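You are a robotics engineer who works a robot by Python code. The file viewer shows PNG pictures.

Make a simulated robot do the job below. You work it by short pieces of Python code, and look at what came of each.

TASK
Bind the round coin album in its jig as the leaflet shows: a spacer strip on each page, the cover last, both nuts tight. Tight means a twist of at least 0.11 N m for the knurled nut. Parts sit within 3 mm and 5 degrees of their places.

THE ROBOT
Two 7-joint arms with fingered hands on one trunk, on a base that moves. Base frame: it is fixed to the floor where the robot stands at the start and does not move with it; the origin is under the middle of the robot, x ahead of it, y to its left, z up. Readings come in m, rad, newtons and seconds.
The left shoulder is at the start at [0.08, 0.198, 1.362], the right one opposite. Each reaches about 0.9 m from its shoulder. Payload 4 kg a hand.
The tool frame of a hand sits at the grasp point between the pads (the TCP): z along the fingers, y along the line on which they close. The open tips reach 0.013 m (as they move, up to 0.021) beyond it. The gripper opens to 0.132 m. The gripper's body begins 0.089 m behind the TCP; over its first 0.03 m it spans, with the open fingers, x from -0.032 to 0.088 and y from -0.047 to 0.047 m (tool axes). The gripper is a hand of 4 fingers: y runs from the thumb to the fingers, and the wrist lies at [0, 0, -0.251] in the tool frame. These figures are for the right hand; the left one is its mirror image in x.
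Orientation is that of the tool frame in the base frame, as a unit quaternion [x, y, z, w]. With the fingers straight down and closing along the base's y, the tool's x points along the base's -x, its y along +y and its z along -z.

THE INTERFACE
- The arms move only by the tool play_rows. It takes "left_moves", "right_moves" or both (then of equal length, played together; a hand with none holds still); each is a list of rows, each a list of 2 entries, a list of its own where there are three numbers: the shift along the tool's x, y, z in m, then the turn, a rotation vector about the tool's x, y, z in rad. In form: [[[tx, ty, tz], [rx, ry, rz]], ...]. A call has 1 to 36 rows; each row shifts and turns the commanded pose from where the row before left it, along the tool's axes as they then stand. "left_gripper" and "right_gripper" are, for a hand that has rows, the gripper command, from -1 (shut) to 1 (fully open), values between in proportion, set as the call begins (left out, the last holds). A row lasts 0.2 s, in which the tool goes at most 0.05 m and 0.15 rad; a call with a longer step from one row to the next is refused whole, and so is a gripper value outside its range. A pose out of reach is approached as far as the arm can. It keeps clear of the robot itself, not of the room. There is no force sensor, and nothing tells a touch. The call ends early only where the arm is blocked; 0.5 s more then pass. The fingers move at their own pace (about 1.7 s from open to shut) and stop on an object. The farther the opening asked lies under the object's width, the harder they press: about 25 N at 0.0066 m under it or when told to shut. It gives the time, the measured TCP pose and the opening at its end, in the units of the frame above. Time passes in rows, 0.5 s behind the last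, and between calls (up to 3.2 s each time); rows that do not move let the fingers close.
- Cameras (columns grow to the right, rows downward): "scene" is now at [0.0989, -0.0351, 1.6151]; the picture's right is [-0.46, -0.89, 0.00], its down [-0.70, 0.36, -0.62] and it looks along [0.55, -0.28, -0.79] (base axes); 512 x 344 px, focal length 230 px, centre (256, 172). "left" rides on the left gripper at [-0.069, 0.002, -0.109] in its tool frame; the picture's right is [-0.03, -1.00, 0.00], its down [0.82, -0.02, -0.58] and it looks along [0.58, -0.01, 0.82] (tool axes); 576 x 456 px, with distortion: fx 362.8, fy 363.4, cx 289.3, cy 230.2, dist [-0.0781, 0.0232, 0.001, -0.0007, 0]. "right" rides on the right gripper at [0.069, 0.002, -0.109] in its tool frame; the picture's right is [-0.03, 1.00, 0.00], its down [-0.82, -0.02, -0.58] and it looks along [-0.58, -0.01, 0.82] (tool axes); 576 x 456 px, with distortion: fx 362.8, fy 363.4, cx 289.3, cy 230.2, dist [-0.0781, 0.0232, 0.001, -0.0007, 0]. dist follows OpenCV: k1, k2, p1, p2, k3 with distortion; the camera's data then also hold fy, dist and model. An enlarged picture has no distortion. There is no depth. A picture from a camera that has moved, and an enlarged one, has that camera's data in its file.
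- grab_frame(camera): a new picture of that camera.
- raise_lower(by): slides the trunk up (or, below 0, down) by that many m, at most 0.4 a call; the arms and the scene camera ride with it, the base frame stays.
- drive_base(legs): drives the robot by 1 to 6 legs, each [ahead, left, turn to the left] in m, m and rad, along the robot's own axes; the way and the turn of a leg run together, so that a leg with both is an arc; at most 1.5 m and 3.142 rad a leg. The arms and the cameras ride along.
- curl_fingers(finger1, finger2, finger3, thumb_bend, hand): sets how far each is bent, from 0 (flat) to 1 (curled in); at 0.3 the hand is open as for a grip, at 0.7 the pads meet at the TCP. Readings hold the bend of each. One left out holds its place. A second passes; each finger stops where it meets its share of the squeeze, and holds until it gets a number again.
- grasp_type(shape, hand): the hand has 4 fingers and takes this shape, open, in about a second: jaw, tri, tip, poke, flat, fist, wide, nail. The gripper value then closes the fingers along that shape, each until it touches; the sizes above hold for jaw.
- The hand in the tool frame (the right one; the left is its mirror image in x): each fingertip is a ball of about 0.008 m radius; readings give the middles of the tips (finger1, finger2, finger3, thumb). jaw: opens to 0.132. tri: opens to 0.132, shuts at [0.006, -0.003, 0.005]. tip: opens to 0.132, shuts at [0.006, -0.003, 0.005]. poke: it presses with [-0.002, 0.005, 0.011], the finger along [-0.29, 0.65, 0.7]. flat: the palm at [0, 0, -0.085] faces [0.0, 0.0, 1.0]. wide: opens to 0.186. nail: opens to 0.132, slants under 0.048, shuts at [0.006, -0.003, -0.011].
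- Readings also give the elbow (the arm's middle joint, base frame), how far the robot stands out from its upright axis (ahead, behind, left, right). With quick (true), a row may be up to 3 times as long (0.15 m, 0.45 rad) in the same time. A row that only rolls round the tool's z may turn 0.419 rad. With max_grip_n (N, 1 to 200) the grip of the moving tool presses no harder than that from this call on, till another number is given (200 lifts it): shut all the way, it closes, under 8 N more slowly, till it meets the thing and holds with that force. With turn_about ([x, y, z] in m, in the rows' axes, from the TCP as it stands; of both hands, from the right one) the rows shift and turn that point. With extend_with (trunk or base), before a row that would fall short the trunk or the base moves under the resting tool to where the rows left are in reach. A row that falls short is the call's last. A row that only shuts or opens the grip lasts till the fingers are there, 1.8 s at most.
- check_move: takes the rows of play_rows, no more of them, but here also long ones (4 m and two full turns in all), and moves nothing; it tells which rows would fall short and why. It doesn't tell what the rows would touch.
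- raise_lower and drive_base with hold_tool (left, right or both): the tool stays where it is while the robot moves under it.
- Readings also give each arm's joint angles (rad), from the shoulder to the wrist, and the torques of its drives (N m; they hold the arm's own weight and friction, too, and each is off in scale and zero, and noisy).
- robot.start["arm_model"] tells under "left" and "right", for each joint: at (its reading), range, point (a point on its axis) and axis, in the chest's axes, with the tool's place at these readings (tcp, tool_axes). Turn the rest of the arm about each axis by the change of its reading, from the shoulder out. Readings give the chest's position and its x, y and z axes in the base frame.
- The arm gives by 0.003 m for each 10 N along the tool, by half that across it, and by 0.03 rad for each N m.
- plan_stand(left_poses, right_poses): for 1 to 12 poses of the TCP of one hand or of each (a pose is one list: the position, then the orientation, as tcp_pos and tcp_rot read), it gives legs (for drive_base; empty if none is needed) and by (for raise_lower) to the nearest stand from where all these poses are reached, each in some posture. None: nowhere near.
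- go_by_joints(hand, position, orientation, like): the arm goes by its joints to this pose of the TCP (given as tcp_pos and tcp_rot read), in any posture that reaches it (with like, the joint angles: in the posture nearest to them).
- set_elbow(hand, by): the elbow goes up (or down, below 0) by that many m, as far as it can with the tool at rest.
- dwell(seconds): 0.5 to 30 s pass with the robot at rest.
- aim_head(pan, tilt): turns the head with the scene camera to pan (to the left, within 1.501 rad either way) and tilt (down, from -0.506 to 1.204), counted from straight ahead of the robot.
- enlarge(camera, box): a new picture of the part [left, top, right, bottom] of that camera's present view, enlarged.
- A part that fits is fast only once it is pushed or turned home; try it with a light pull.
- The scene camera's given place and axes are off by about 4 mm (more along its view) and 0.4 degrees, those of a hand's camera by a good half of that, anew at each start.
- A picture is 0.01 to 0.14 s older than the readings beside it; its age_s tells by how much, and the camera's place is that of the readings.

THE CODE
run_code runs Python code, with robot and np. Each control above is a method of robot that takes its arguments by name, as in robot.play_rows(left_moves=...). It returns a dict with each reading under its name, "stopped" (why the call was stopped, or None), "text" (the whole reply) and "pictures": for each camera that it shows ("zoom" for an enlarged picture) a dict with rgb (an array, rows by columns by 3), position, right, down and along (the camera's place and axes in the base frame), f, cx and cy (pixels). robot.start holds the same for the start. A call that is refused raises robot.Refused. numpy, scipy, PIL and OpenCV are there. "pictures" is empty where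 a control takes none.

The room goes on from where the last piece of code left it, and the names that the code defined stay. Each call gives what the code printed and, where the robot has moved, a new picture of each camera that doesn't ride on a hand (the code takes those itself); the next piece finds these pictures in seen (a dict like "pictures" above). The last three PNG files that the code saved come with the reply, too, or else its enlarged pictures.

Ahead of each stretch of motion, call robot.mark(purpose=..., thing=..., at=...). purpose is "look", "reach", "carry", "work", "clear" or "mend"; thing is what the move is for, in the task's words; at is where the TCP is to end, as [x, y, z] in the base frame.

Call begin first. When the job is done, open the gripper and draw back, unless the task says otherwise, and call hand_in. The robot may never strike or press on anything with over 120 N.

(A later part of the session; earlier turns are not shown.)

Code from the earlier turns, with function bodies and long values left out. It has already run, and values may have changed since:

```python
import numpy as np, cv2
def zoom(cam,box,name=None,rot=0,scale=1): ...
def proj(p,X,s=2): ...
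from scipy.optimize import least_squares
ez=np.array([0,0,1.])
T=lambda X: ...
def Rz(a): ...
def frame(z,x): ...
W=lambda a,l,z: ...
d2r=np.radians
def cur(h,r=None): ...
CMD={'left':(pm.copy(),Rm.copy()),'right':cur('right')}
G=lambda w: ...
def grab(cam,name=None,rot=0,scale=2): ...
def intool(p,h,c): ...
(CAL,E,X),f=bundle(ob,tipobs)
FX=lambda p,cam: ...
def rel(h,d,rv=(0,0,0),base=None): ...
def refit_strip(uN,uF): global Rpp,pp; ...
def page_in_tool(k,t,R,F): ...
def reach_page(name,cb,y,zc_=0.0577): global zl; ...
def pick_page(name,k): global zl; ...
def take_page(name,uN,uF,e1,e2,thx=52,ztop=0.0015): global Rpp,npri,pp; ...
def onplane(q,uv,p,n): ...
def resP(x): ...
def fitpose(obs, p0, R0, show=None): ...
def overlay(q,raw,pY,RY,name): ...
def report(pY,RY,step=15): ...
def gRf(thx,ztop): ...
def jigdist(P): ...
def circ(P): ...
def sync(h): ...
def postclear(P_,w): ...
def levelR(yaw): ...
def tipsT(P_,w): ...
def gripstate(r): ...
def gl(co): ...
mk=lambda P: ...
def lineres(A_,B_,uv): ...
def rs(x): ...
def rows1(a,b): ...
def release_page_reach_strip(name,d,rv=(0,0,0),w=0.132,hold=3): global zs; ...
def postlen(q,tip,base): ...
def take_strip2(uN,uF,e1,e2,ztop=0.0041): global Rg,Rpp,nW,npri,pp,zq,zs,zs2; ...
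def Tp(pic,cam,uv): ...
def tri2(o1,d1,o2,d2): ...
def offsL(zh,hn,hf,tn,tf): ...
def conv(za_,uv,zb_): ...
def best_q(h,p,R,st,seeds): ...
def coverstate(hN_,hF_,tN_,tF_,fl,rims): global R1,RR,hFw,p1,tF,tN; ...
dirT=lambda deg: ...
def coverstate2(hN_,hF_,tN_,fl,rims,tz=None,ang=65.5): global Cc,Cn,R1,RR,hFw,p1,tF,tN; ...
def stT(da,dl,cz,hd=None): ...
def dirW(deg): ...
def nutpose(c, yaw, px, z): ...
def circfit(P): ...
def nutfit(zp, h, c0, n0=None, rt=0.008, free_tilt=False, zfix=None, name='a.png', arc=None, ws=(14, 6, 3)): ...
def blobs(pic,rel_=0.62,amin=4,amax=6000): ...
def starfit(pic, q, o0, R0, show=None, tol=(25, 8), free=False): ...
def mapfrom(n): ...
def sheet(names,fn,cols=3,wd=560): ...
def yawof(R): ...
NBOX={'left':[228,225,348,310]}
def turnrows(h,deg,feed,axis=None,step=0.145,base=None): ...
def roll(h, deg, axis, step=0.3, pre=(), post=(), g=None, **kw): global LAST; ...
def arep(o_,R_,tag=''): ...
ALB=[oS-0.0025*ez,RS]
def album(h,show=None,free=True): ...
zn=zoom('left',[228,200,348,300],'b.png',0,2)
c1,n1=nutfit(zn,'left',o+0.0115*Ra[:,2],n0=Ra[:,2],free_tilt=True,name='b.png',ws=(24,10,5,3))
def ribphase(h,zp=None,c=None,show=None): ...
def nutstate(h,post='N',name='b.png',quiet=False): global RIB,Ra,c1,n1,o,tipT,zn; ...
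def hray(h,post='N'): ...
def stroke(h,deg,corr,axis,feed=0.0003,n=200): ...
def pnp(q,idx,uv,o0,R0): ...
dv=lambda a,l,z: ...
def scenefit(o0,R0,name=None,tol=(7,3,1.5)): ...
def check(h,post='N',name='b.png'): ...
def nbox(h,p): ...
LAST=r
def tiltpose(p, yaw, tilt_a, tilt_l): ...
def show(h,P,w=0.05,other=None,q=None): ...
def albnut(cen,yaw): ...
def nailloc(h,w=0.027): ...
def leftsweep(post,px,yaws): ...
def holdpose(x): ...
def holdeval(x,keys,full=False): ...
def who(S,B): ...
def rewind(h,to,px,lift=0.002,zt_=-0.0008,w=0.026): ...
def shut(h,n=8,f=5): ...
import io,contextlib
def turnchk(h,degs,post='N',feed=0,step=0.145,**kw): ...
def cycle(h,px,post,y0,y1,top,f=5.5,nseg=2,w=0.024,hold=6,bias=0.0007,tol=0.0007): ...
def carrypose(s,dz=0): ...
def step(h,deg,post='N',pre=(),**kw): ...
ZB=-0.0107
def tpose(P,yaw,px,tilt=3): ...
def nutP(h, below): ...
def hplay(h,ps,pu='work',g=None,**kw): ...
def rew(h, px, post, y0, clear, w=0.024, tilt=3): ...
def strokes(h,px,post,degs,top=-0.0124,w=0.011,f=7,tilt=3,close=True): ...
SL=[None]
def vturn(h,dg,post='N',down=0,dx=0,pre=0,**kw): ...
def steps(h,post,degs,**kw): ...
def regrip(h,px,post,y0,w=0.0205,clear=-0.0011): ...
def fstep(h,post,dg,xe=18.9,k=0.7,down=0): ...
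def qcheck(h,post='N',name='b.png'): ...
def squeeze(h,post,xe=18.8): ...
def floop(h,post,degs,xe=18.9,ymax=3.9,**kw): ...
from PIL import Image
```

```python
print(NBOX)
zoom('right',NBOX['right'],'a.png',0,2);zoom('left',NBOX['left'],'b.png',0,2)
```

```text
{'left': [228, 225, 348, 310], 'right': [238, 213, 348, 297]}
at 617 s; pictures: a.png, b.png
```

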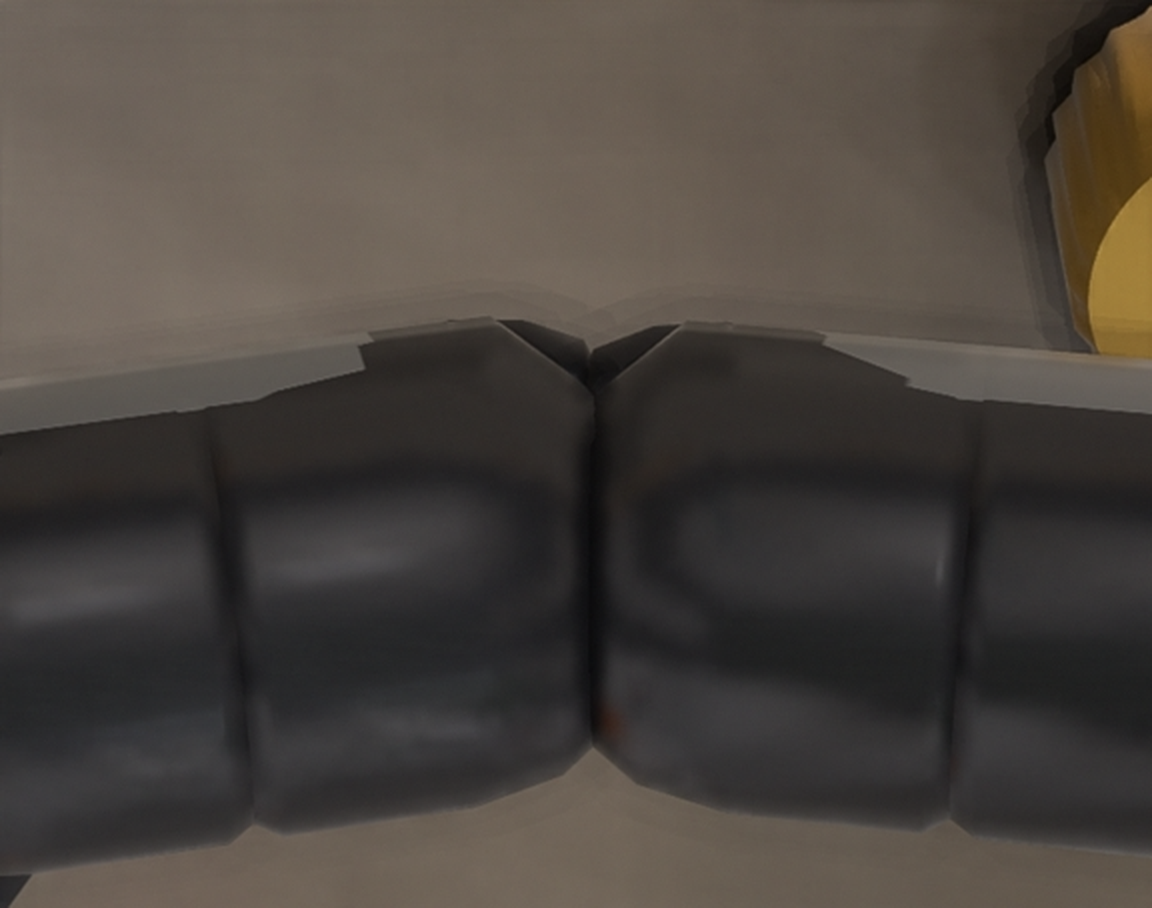

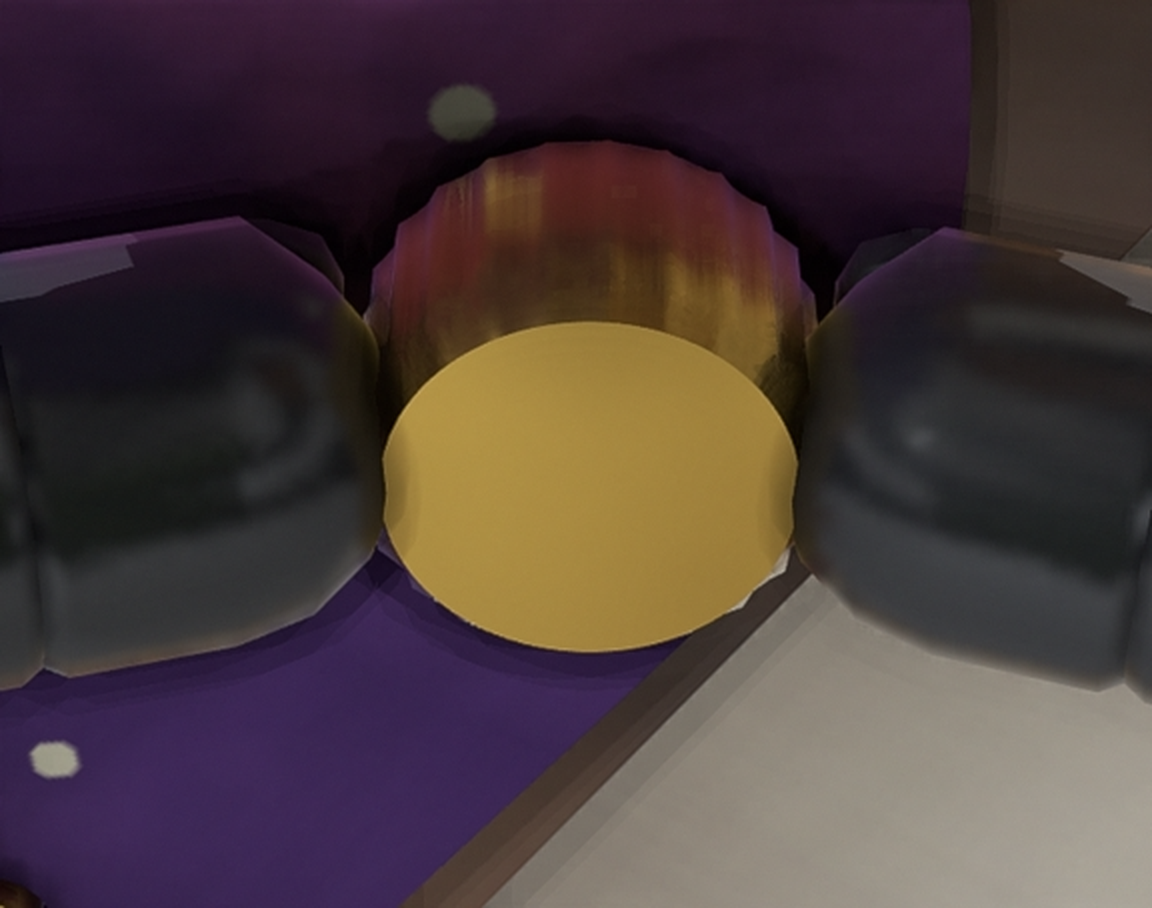

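```python
pic=grab('right');Image.fromarray(pic['rgb']).resize((1152,912),Image.BICUBIC).save('a.png')
print(LAST['right_fingertips'],LAST['right_grip_width'],T(cur('right')[0]))
zoom('scene',[400,230,512,330],'s.png',0,2)
```

```text
[[0.0174, 0.0042, -0.0108], [-0.0185, 0.0061, -0.0113], [-0.018, -0.0048, -0.012], [0.0192, -0.0052, -0.0118]] 0.0 [ 0.0646 -0.6513  0.8275]
at 617 s; pictures: a.png, s.png
```

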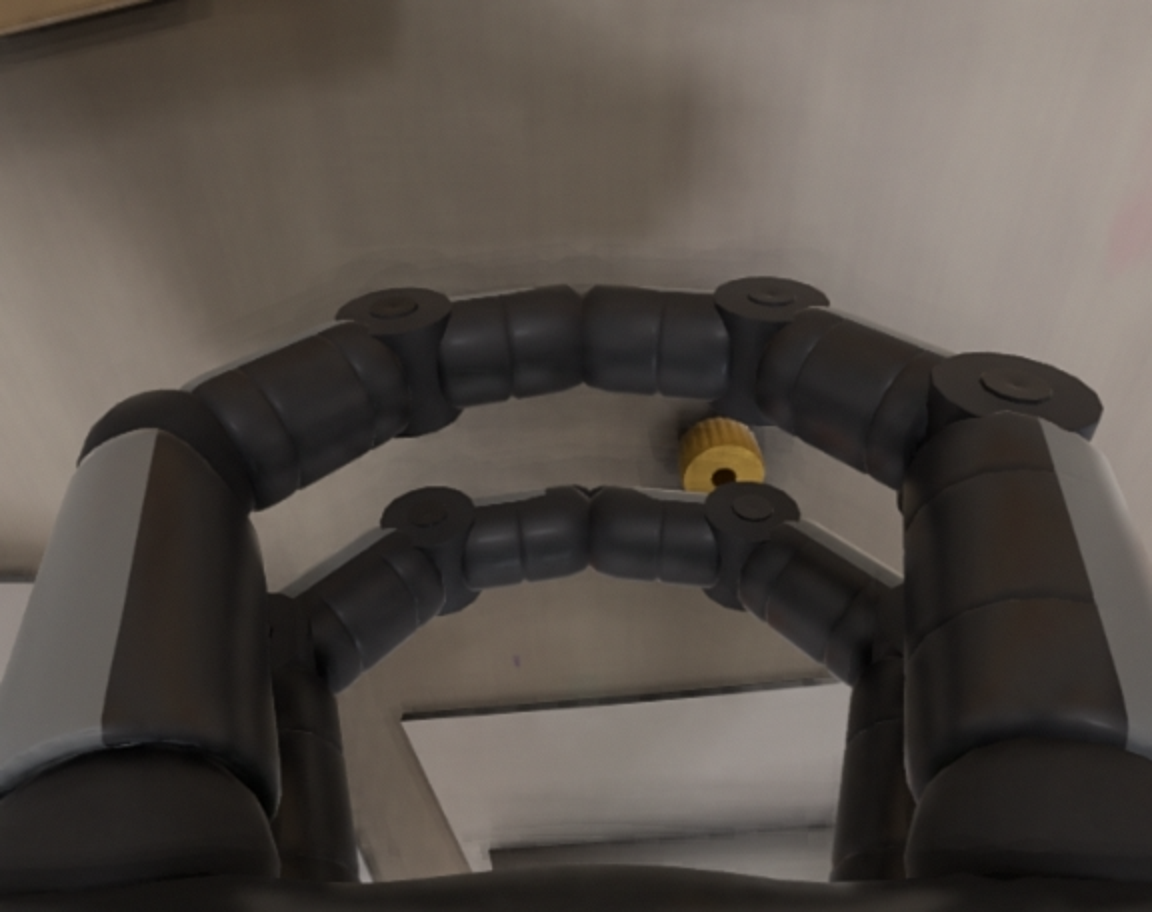

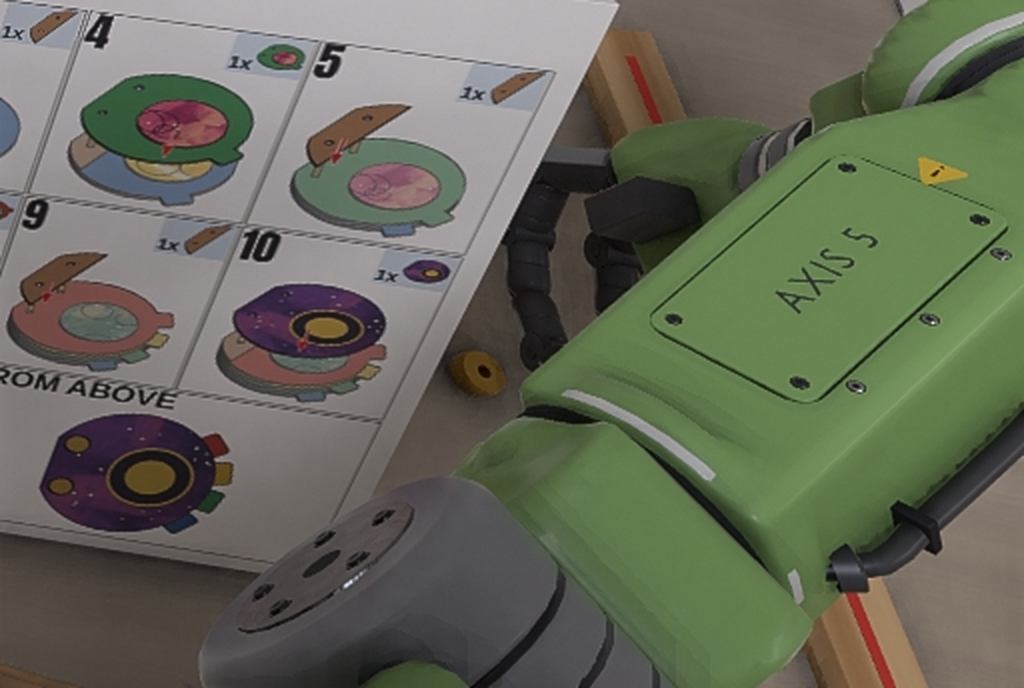

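```python
s0=SL[0];s=vturn('left',7,'N',down=0.0003,pre=2,g=G(0.0065),max_grip_n=12);print('adv',round((s['ra']-s0['ra']+3.5)%15-3.5,1))
if s['ok'] and abs(s['top'][0]-19)<1.1:
    s0=s;s=vturn('left',6,'N',down=0.0002,pre=0,g=G(0.006),max_grip_n=200);print('adv',round((s['ra']-s0['ra']+3.5)%15-3.5,1))
```

```text
yaw 27.7 ay -4.12 at [-0.0204  0.0413  0.8467] tilt [0.23 0.2 ] top [ 18.78  -0.56 -11.43] post [18.64 -0.81 -0.93] hd 10.48 hr 11.32 rt 14.7 ra 12.8 tq [7.93, 6.25, 0.49, 0.13, 0.24] ns 10 inl 0.84 f [ 13.   -9.8 -14.5  -8.4] ok True
adv 2.9
yaw 21.9 ay -4.58 at [-0.02    0.0421  0.848 ] tilt [1.17 0.2 ] top [ 18.31  -0.28 -15.04] post [17.89 -0.72 -5.04] hd 9.98 hr 10.89 rt 6.2 ra 9.7 tq [7.95, 6.78, 0.19, -0.16, 0.18] ns 11 inl 0.82 f [ 11.7 -12.7 -11.3 -11.9] ok False
adv -3.1
at 620 s; pictures: scene, b.png
```

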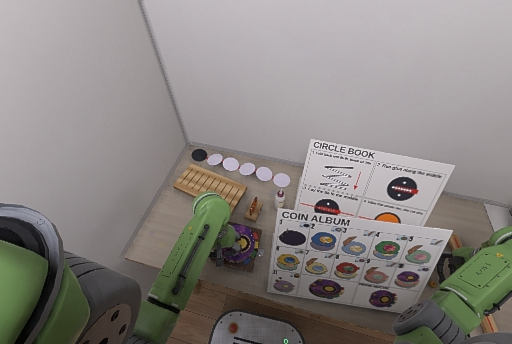

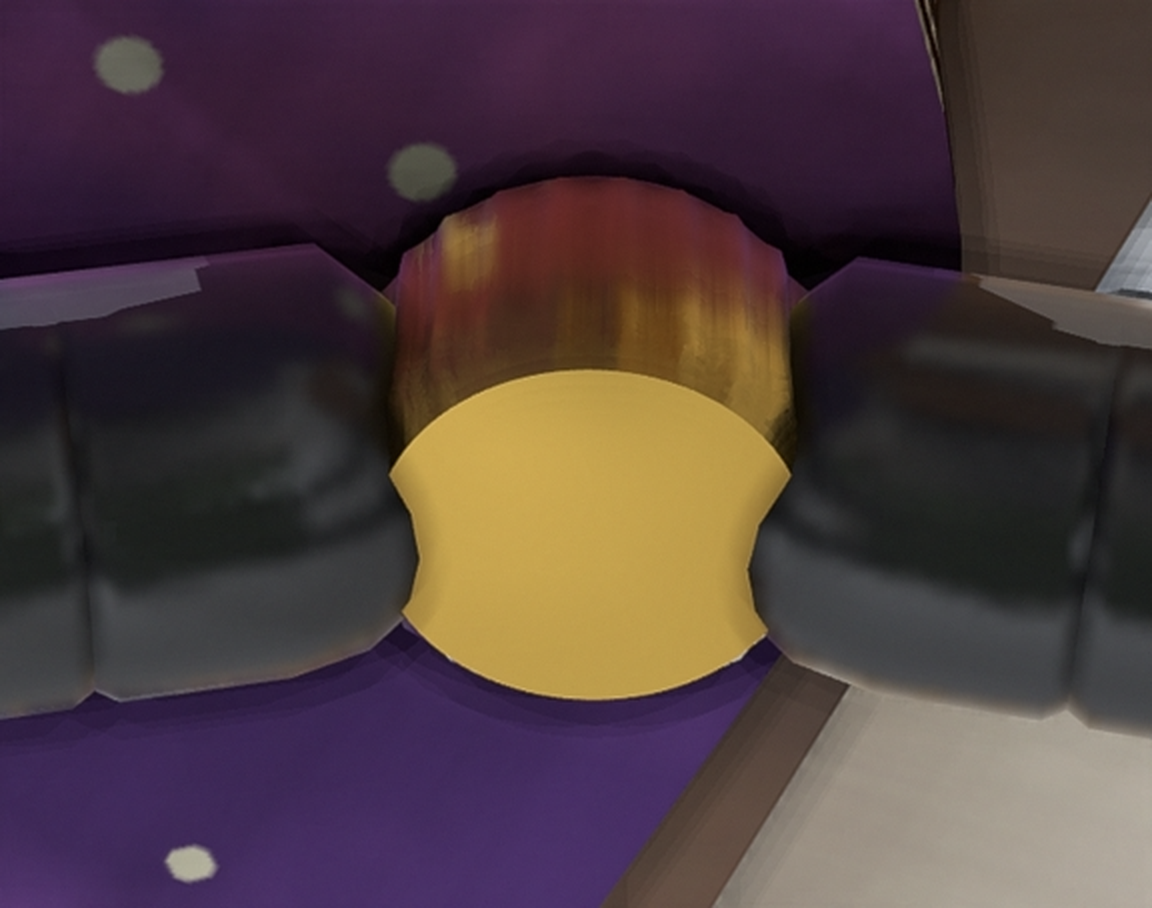

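```python
print(LAST['left_fingertips'],LAST['left_grip_width'],LAST['left_bend'])
print(T(cur('left')[0]),T(CMD['left'][0]))
s=SL[0]=qcheck('left','N')
zoom('scene',[205,215,275,275],'s.png',0,2)
pic=grab('left');Image.fromarray(pic['rgb']).resize((1152,912),Image.BICUBIC).save('a.png')
```

```text
[[-0.0177, 0.0111, -0.0106], [0.0174, 0.0117, -0.0127], [0.0182, -0.0113, -0.0119], [-0.0194, -0.0108, -0.0107]] 0.0076 [0.73, 0.73, 0.73, 0.59]
[-0.0365  0.0346  0.844 ] [-0.0375  0.0337  0.8479]
(poor fit)
yaw 21.9 ay -4.56 at [-0.0206  0.0415  0.8484] tilt [1.17 0.21] top [ 21.06  -1.06 -12.  ] post [17.07 -0.49 -5.36] hd 6.48 hr 11.48 rt 5.1 ra 8.7 tq [7.95, 6.78, 0.19, -0.16, 0.18] ns 1 inl 0.08 f [ 11.7 -12.7 -11.3 -11.9] ok False
at 629 s; pictures: b.png, s.png, a.png
```

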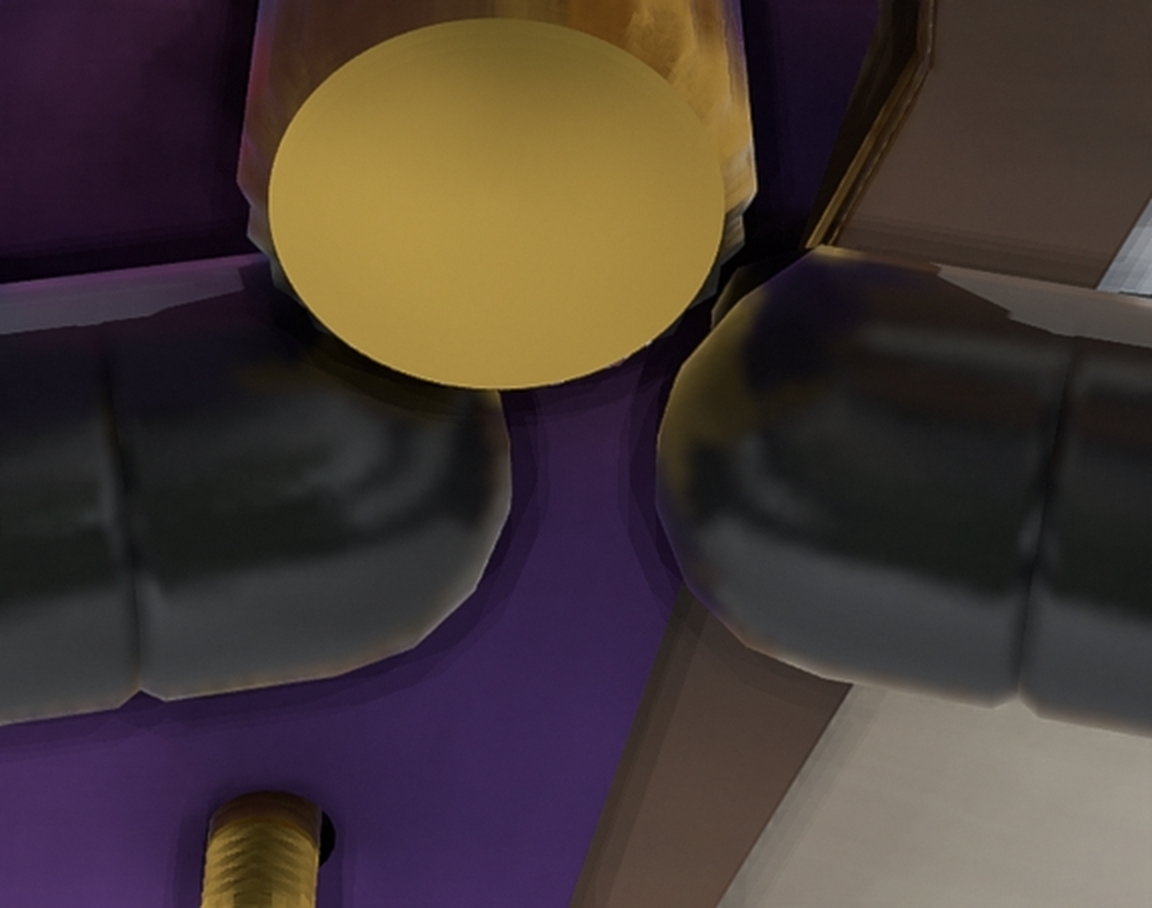

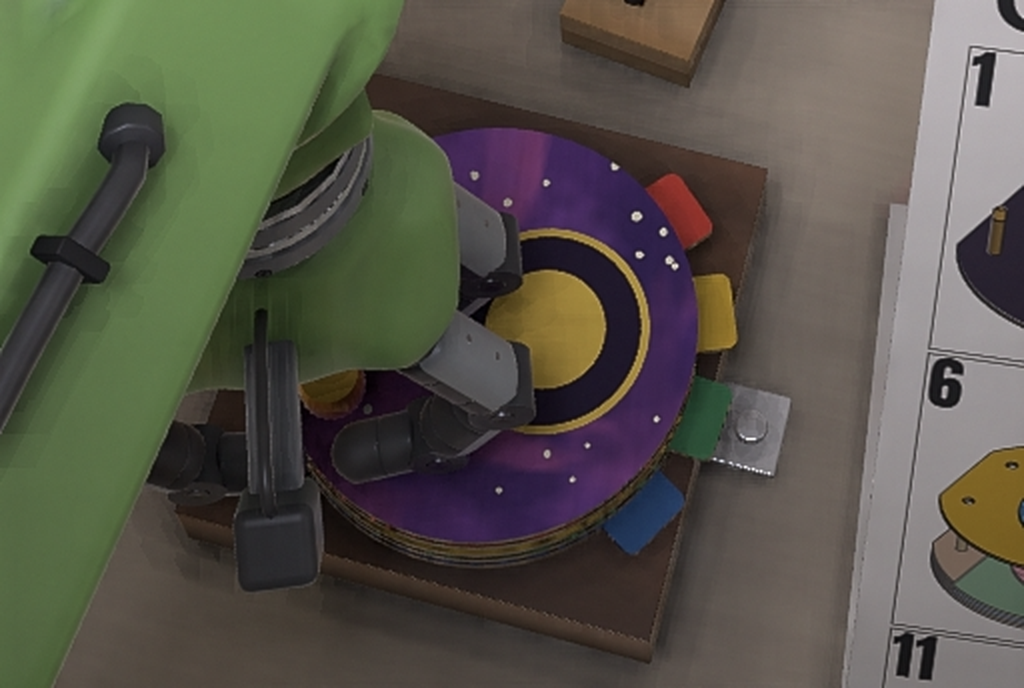

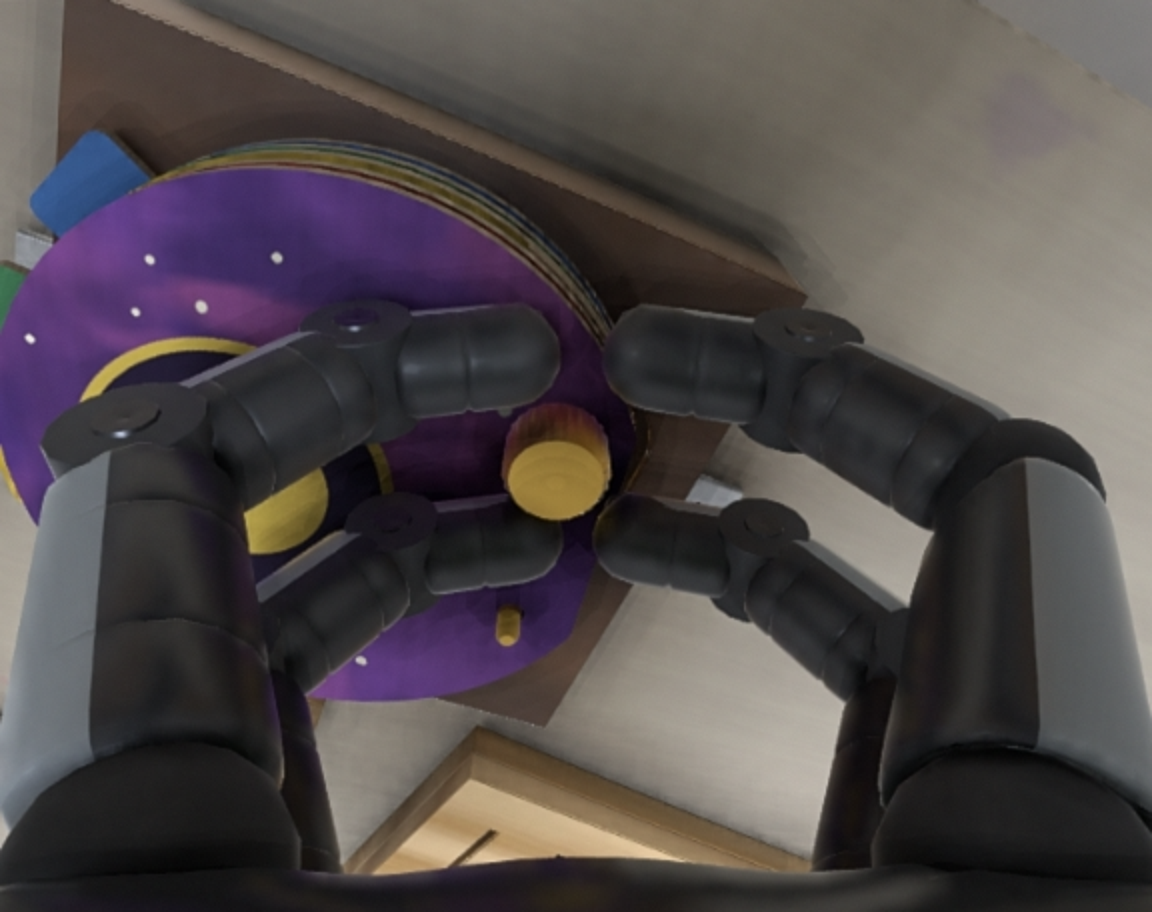

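```python
r=robot.grab_frame(camera='left');print({k:v for k,v in r.items() if k not in('pictures','text')})
```

```text
{'stopped': None, 'taken': ''}
at 632 s; pictures: none, as the robot has not moved
```

```python
Rlev=lambda yaw:Rz(d2r(yaw-yawof(RL0)))@RL0
RL0=np.array([[ 0.9599,0.2804,0],[-0.2804,0.9599,0],[0,0,1.]])
def search(pic,q,cands,tol):
    best=None
    for o0,R0 in cands:
        with contextlib.redirect_stdout(io.StringIO()):
            o_,R_,(ok,_)=starfit(pic,q,o0,R0,None,tol=tol,free=True)
        if best is None or ok.sum()>best[0]:best=(ok.sum(),o_,R_)
    return best
p=zoom('scene',[205,215,275,275],'s.png',0,2);q=FX(p,'scene')
b=search(p,q,[(W(a,l,0.855),Rlev(y)) for a in(-0.038,-0.034,-0.03) for l in (0.03,0.034,0.038) for y in (4,7,10)],(4,2,1.2));print(b[0]);arep(b[1],b[2],'scene')
pic=grab('left');q=intool(pic,'left',CAL['left']);t,R=cur('left')
b=search(pic,q,[(R.T@(W(a,l,0.85)-t),R.T@Rlev(y)) for a in(-0.038,-0.034,-0.03) for l in (0.03,0.034,0.038) for y in (4,7,10)],(22,7,4));print(b[0],b[1]*1e3);arep(t+R@b[1],R@b[2])
print(pic['position'],t+R@np.array([-0.069,0.002,-0.109]))
```

```text
8
scene near post base [-0.0347  0.0297  0.8529] centre [-0.0069 -0.0064  0.8531] yaw 8.76 n (a,l) deg [0.55 0.7 ]
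6 [ 1.5741  5.78   -3.8282]
 near post base [-0.0327  0.0299  0.8477] centre [-0.0046 -0.006   0.8484] yaw 9.22 n (a,l) deg [1.37 2.05]
[ 0.5085 -0.0195  0.9582] [ 0.5096 -0.018   0.9567]
at 638 s; pictures: s.png
```

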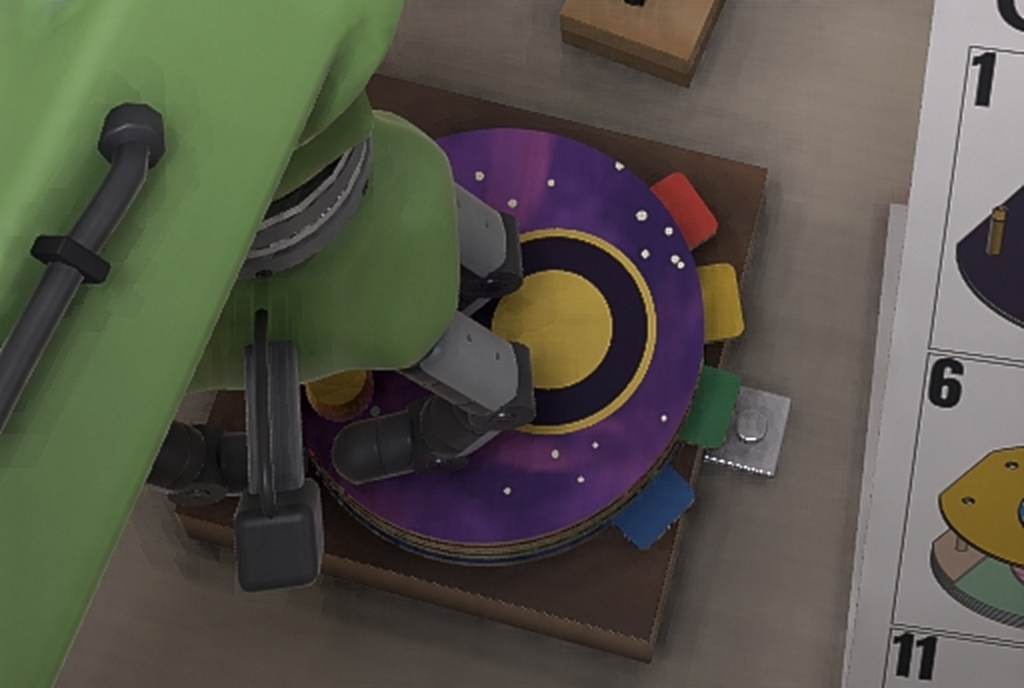

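```python
ALB[:]=[t+R@b[1],R@b[2]]
C,Rc=CMD['left'];ps=[(C+0.003*ez,Rc)]*3
hplay('left',ps,'mend',G(0.0205),max_grip_n=200)
o,Ra=album('left','a.png');print(o*1e3,LAST['left_fingertips'],T(cur('left')[0]),T(CMD['left'][0]),LAST['time'])
```

```text
stars 6 rms 0.26 corr mm [ 0.   0.4 -0.7] deg [ 0.29 -0.15 -0.63]
 near post base [-0.0325  0.0296  0.8484] centre [-0.0048 -0.0066  0.8489] yaw 8.59 n (a,l) deg [1.26 1.74]
[ 1.1947  5.8003 -0.3538] [[-0.0173, 0.0179, -0.0099], [0.0183, 0.0175, -0.0102], [0.0178, -0.0182, -0.0112], [-0.0189, -0.0181, -0.0104]] [-0.0358  0.0346  0.8481] [-0.0375  0.0337  0.8509] 639.3
at 639 s; pictures: scene, a.png
```

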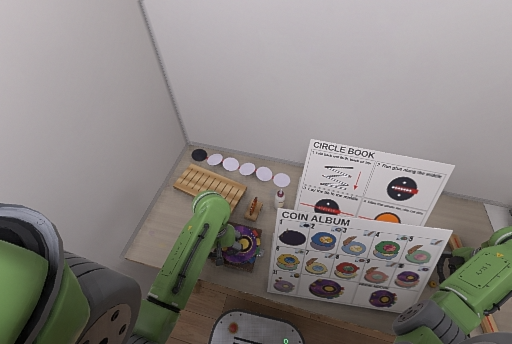

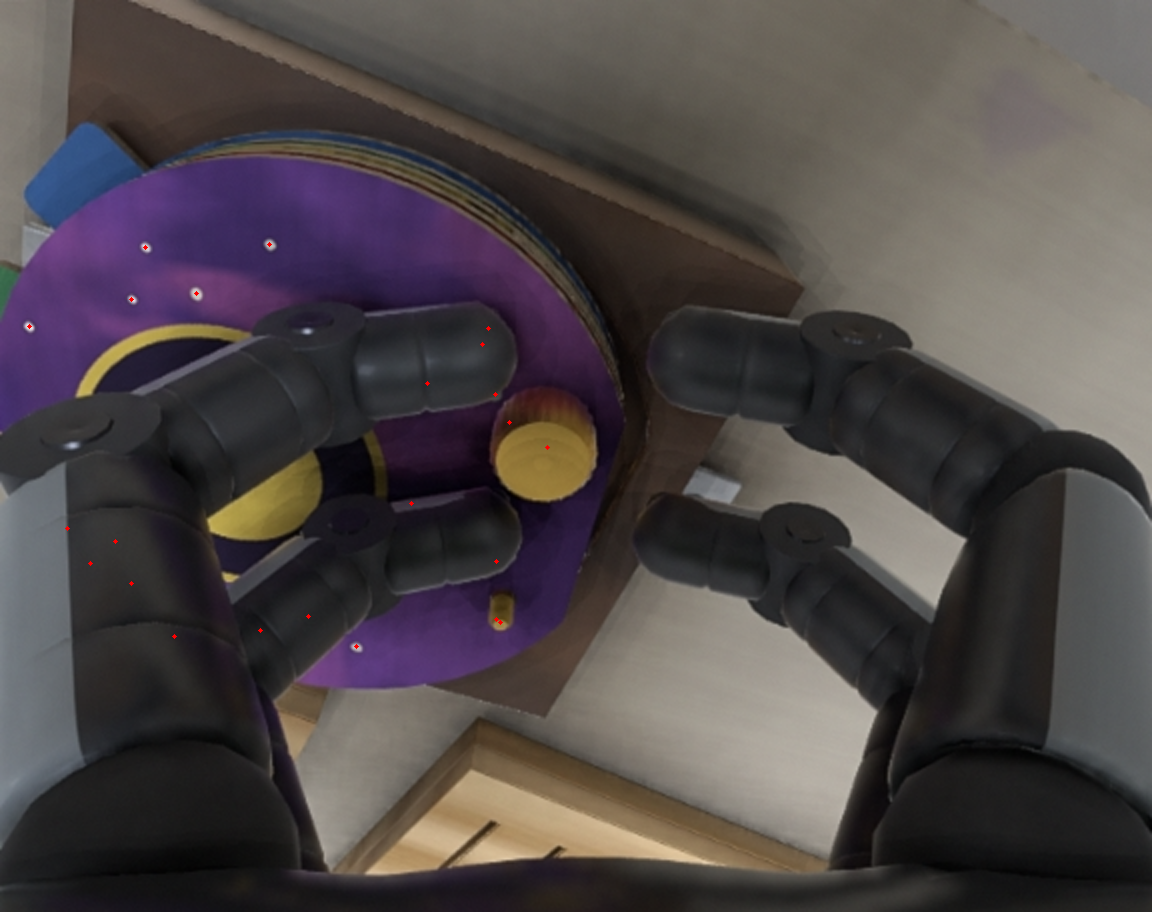

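```python
C,Rc=CMD['left']
nutc=o+Ra[:,2]*0.005
tgt=np.array([0.019,-0.0003,-0.0012]);d=o-tgt;print(d*1e3)
ps=[(C+Rc@np.array([0,d[1]*0.6,0])+0.001*ez,Rc),(C+Rc@np.array([d[0]*0.15,d[1],0])+0.001*ez,Rc),(C+Rc@np.array([d[0]*0.55,d[1],d[2]*0.55])+0.001*ez,Rc),(C+Rc@d+0.0005*ez,Rc),(C+Rc@d,Rc)]
hplay('left',ps,'mend',G(0.026),max_grip_n=200);s=SL[0]=qcheck('left','N')
```

```text
[-17.8053   6.1003   0.8462]
yaw 21.5 ay 8.91 at [-0.0317  0.0291  0.8468] tilt [0.76 1.45] top [ 21.46  -0.3  -10.04] post [20.84 -0.41  0.88] hd 10.89 hr 11.95 rt 9.5 ra 11.9 tq [7.38, 6.07, 0.2, -0.07, 0.26] ns 8 inl 0.96 f [ 21.4 -10.  -21.5 -10.9] ok True
at 640 s; pictures: scene, b.png
```

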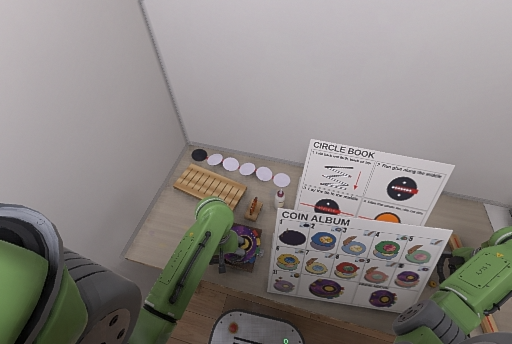

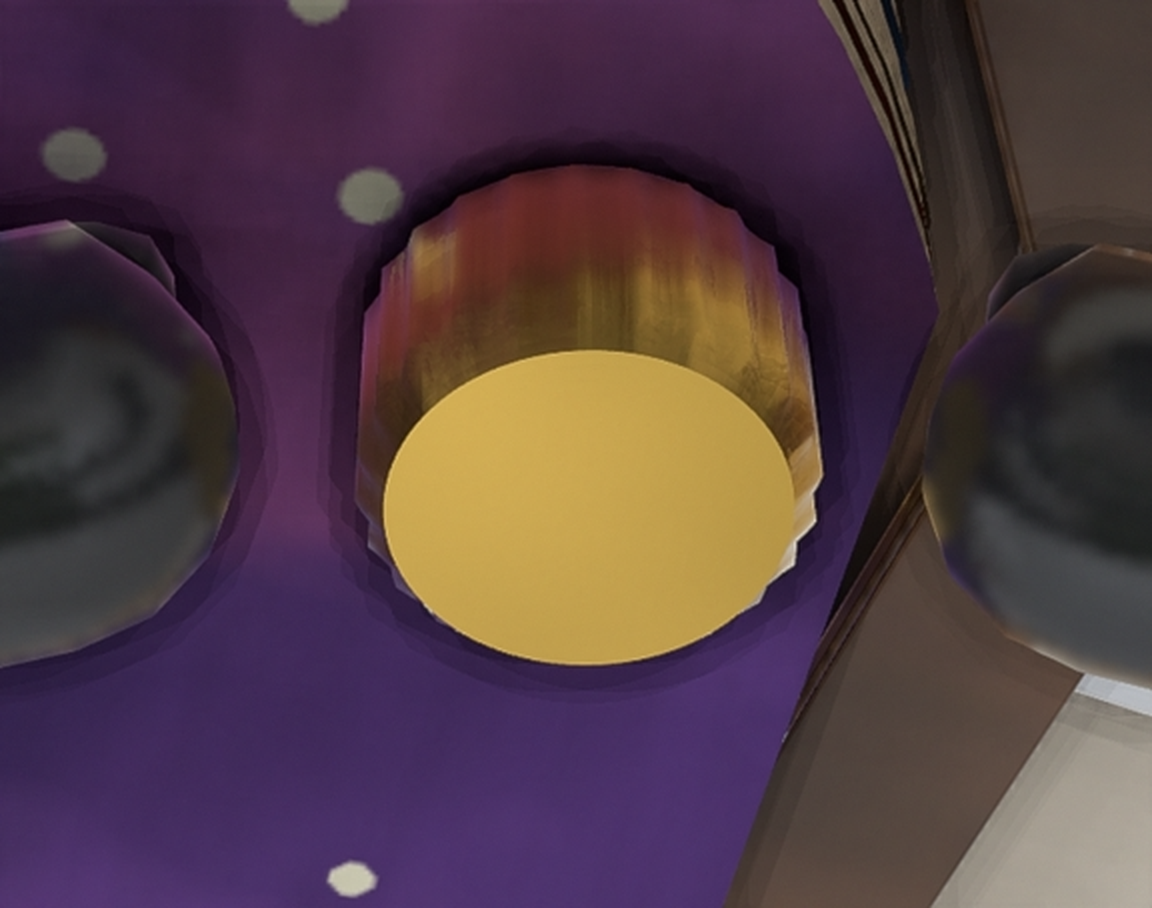

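```python
q=intool(zn,'left',CAL['left']);n=Ra[:,2];Rn=frame(n,np.array([1.,0,0]))
Pb=np.array([(364,313),(382,268),(412,230),(690,184),(738,210),(775,244),(799,288)],float);Pt=np.array([(823,472),(817,520),(797,565),(762,600),(356,495),(368,543)],float)
def ring(r,d,ph):
    A=np.radians(ph+15*np.arange(24));return c1-d*n+r*(np.outer(np.cos(A),Rn[:,0])+np.outer(np.sin(A),Rn[:,1]))
def res(x):
    U=proj(q,ring(x[0],x[1],x[3]));V=proj(q,ring(x[0],x[2],x[3]))
    return np.r_[np.concatenate([U[np.linalg.norm(U-p,axis=1).argmin()]-p for p in Pb]),np.concatenate([V[np.linalg.norm(V-p,axis=1).argmin()]-p for p in Pt])]
best=min((least_squares(res,[0.009,0.0105,0.001,ph],x_scale=[.001,.001,.001,1],loss='soft_l1') for ph in range(0,15,2)),key=lambda f:f.cost)
print(best.x*[1e3,1e3,1e3,1],np.round(best.fun,1))
```

```text
[ 9.2807 10.4909  1.6883  4.4484] [-1.3  0.  -1.4 -0.   0.9 -2.2 -1.8 -1.2 -0.9  0.1 -0.4  2.6 -0.6  1.4  0.4 -0.1 -0.6 -0.9 -2.8 -2.  -3.4  1.  -3.5  2.2 -2.2  0.1]
at 640 s; pictures: none, as the robot has not moved
```

```python
def view(h):
    q=intool(zn,h,CAL[h]);cam=np.array(q['position']);d=c1-cam;d/=np.linalg.norm(d)
    return Ra.T@(cam-tipT),Ra.T@d
def tri(V):
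    A=sum(np.eye(3)-np.outer(d,d) for p,d in V);b=sum((np.eye(3)-np.outer(d,d))@p for p,d in V);x=np.linalg.solve(A,b)
    print('top in album mm',np.round(x*1e3,2),'miss',np.round([np.linalg.norm(np.cross(x-p,d))*1e3 for p,d in V],2));return x
VA=[view('left')]
s=SL[0]=rew('left',0.0187,'N',-42,-0.0003,w=0.024);VA.append(view('left'));tri(VA)
```

```text
yaw -42.5 ay 8.18 at [-0.0347  0.0297  0.848 ] tilt [1.08 1.37] top [ 19.18   1.15 -11.69] post [18.3   1.61 -1.1 ] hd 10.54 hr 12.33 rt 5.7 ra 11.4 tq [7.23, 6.91, -0.29, -0.08, 0.29] ns 12 inl 1.0 f [ 19.8 -10.1 -20.4 -10.8] ok True
top in album mm [ 0.38 -0.31 11.67] miss [0.04 0.04]
at 642 s; pictures: scene, b.png
```

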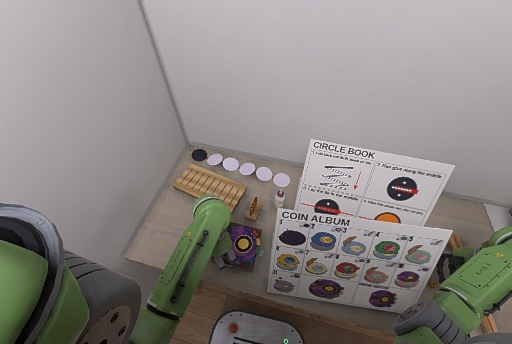

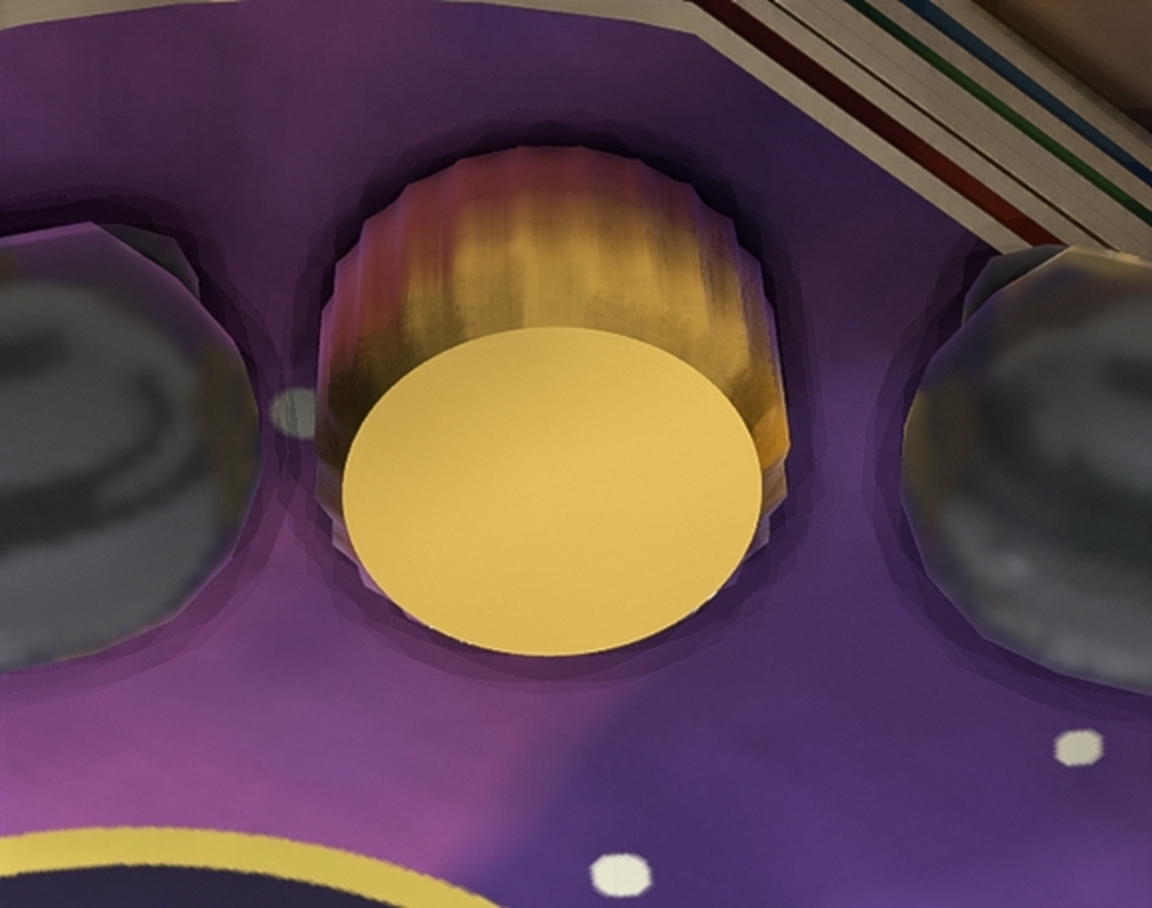

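```python
z2=zoom('right',[315,190,411,266],'a.png',0,2)
z3=zoom('scene',[432,252,472,290],'s.png',0,2)
```

```text
at 642 s; pictures: a.png, s.png
```

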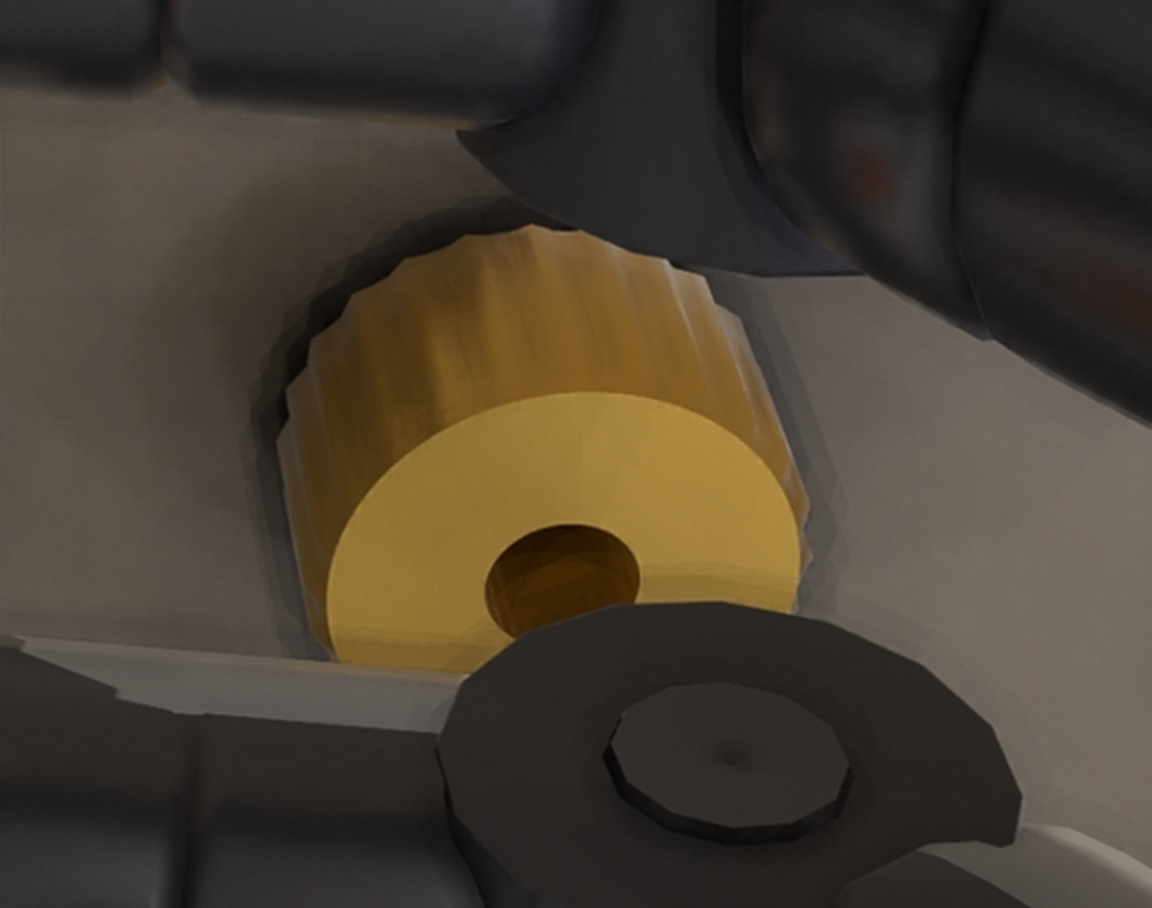

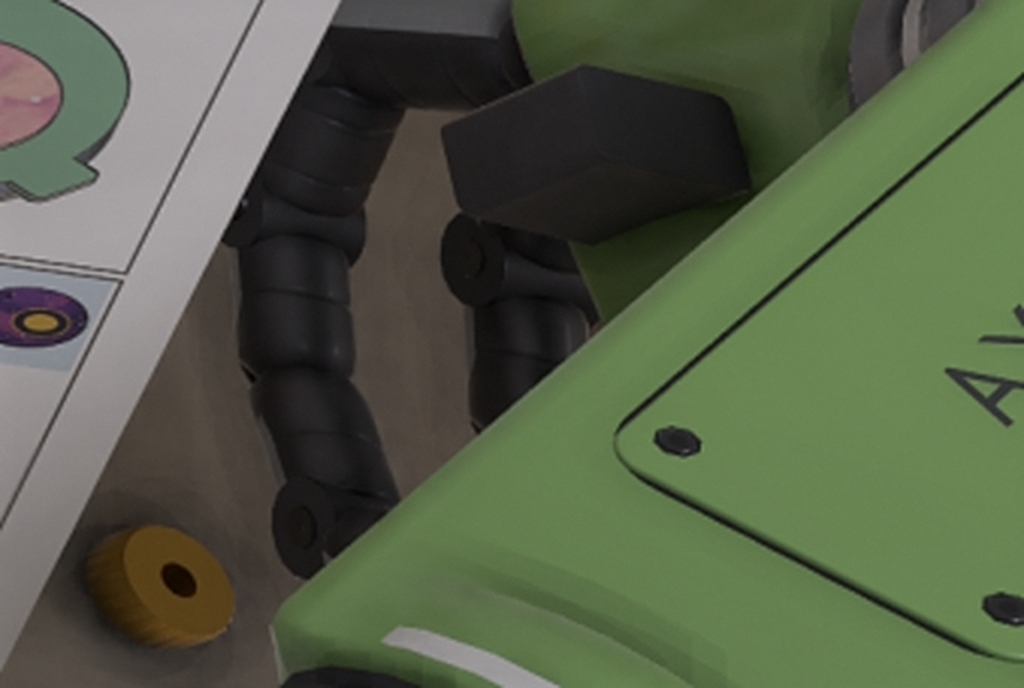

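```python
tR,RR=cur('right');q2=intool(z2,'right',CAL['right']);n2=RR.T@ez;Rn2=frame(n2,np.array([1.,0,0]))
cam=np.array(q2['position'])
def backp(q,uv,plane_p,n):
    d=np.array(q['along'])+np.array(q['right'])*((uv[0]/2-q['cx'])/q['f'])+np.array(q['down'])*((uv[1]/2-q['cy'])/q['f']);c=np.array(q['position']);return c+d*((plane_p-c)@n)/(d@n)
cg=backp(q2,(563,585),RR.T@(np.r_[tR[:2],0.8117]-tR),n2);print(cg*1e3)
with contextlib.redirect_stdout(io.StringIO()):pass
Pb2=np.array([(277,442),(287,388),(310,340),(351,295),(405,260),(467,235),(532,225),(705,276),(741,318)],float);Pt2=np.array([(808,505),(812,557)],float)
img=cv2.resize(np.asarray(z2['rgb']).astype(np.uint8),None,fx=2,fy=2,interpolation=cv2.INTER_CUBIC)
Pf=np.array([(328,600),(332,650),(360,501),(420,441),(500,403),(590,392),(680,408),(750,452),(790,508),(801,560),(795,608)],float)
def ring2(c,r,d,ph,N=24):
    A=np.radians(ph+360/N*np.arange(N));return c-d*n2+r*(np.outer(np.cos(A),Rn2[:,0])+np.outer(np.sin(A),Rn2[:,1]))
def res(x):
    c=x[:3];U=proj(q2,ring2(c,0.00928,x[3],x[5]));V=proj(q2,ring2(c,0.00928,x[4],x[5]));F=proj(q2,ring2(c,x[6],0,0,3000))
    return np.r_[np.concatenate([U[np.linalg.norm(U-p,axis=1).argmin()]-p for p in Pb2]),np.concatenate([V[np.linalg.norm(V-p,axis=1).argmin()]-p for p in Pt2]),[np.linalg.norm(F-p,axis=1).min() for p in Pf]]
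best=min((least_squares(res,np.r_[cg,0.0098,0.001,ph,0.0085],x_scale=[.001]*5+[1,.001],loss='soft_l1',diff_step=1e-3) for ph in range(1,15,2)),key=lambda f:f.cost)
print(best.x*[1e3,1e3,1e3,1e3,1e3,1,1e3],np.round(best.fun,1));N2=tR+RR@best.x[:3];print(T(N2))
```

```text
[-28.2895  29.9108  15.63  ]
[-28.4073  29.8671  15.6758  10.0152   1.1218   1.8398   8.5843] [-1.9 -0.  -2.2  1.8  0.8 -0.5  0.7 -0.2 -0.2 -1.  -0.6 -0.  -0.  -0.4 -0.4  1.8 -0.9  0.9  1.7 -0.8  0.3  0.2  3.2  0.4  0.4  2.5  2.5  0.2  1.2
  3.   1.2  0.4  2.2]
[ 0.0351 -0.6229  0.8117]
at 642 s; pictures: none, as the robot has not moved
```

```python
p=rel('left',[0,0.0013,0]);hplay('left',[p]*4,'mend',G(0.011),max_grip_n=7);s=SL[0]=qcheck('left','N')
if s['ok'] and abs(s['top'][0]-18.8)<1.2:
    C,Rc=CMD['left'];c=C+Rc@np.r_[c1[:2],ZB];d=dv(-0.0215+0.0335,0.0400-0.0295,0)
    ps=[(c+d*k/5+Rz(-d2r(8)*k/5)@(C-c),Rz(-d2r(8)*k/5)@Rc) for k in range(1,6)]
    hplay('left',ps,'mend');ALB[0]=W(-0.0218,0.0395,0.847);ALB[1]=Rlev(1)
    pic=grab('left');q=intool(pic,'left',CAL['left']);t,R=cur('left')
    b=search(pic,q,[(R.T@(W(a,l,0.847)-t),R.T@Rlev(y)) for a in(-0.0225,) for l in (0.0395,) for y in (-3,0,3,6)],(22,7,4));ALB[:]=[t+R@b[1],R@b[2]]
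    s=SL[0]=qcheck('left','N')
```

```text
yaw -42.2 ay 8.25 at [-0.0344  0.0301  0.8473] tilt [0.89 0.98] top [ 20.21   0.12 -12.92] post [19.22  0.33 -2.19] hd 10.67 hr 12.51 rt 5.5 ra 11.0 tq [7.81, 6.85, 0.02, 0.0, 0.26] ns 12 inl 0.96 f [ 15.2 -11.4 -15.2 -10.7] ok True
at 643 s; pictures: scene, b.png
```

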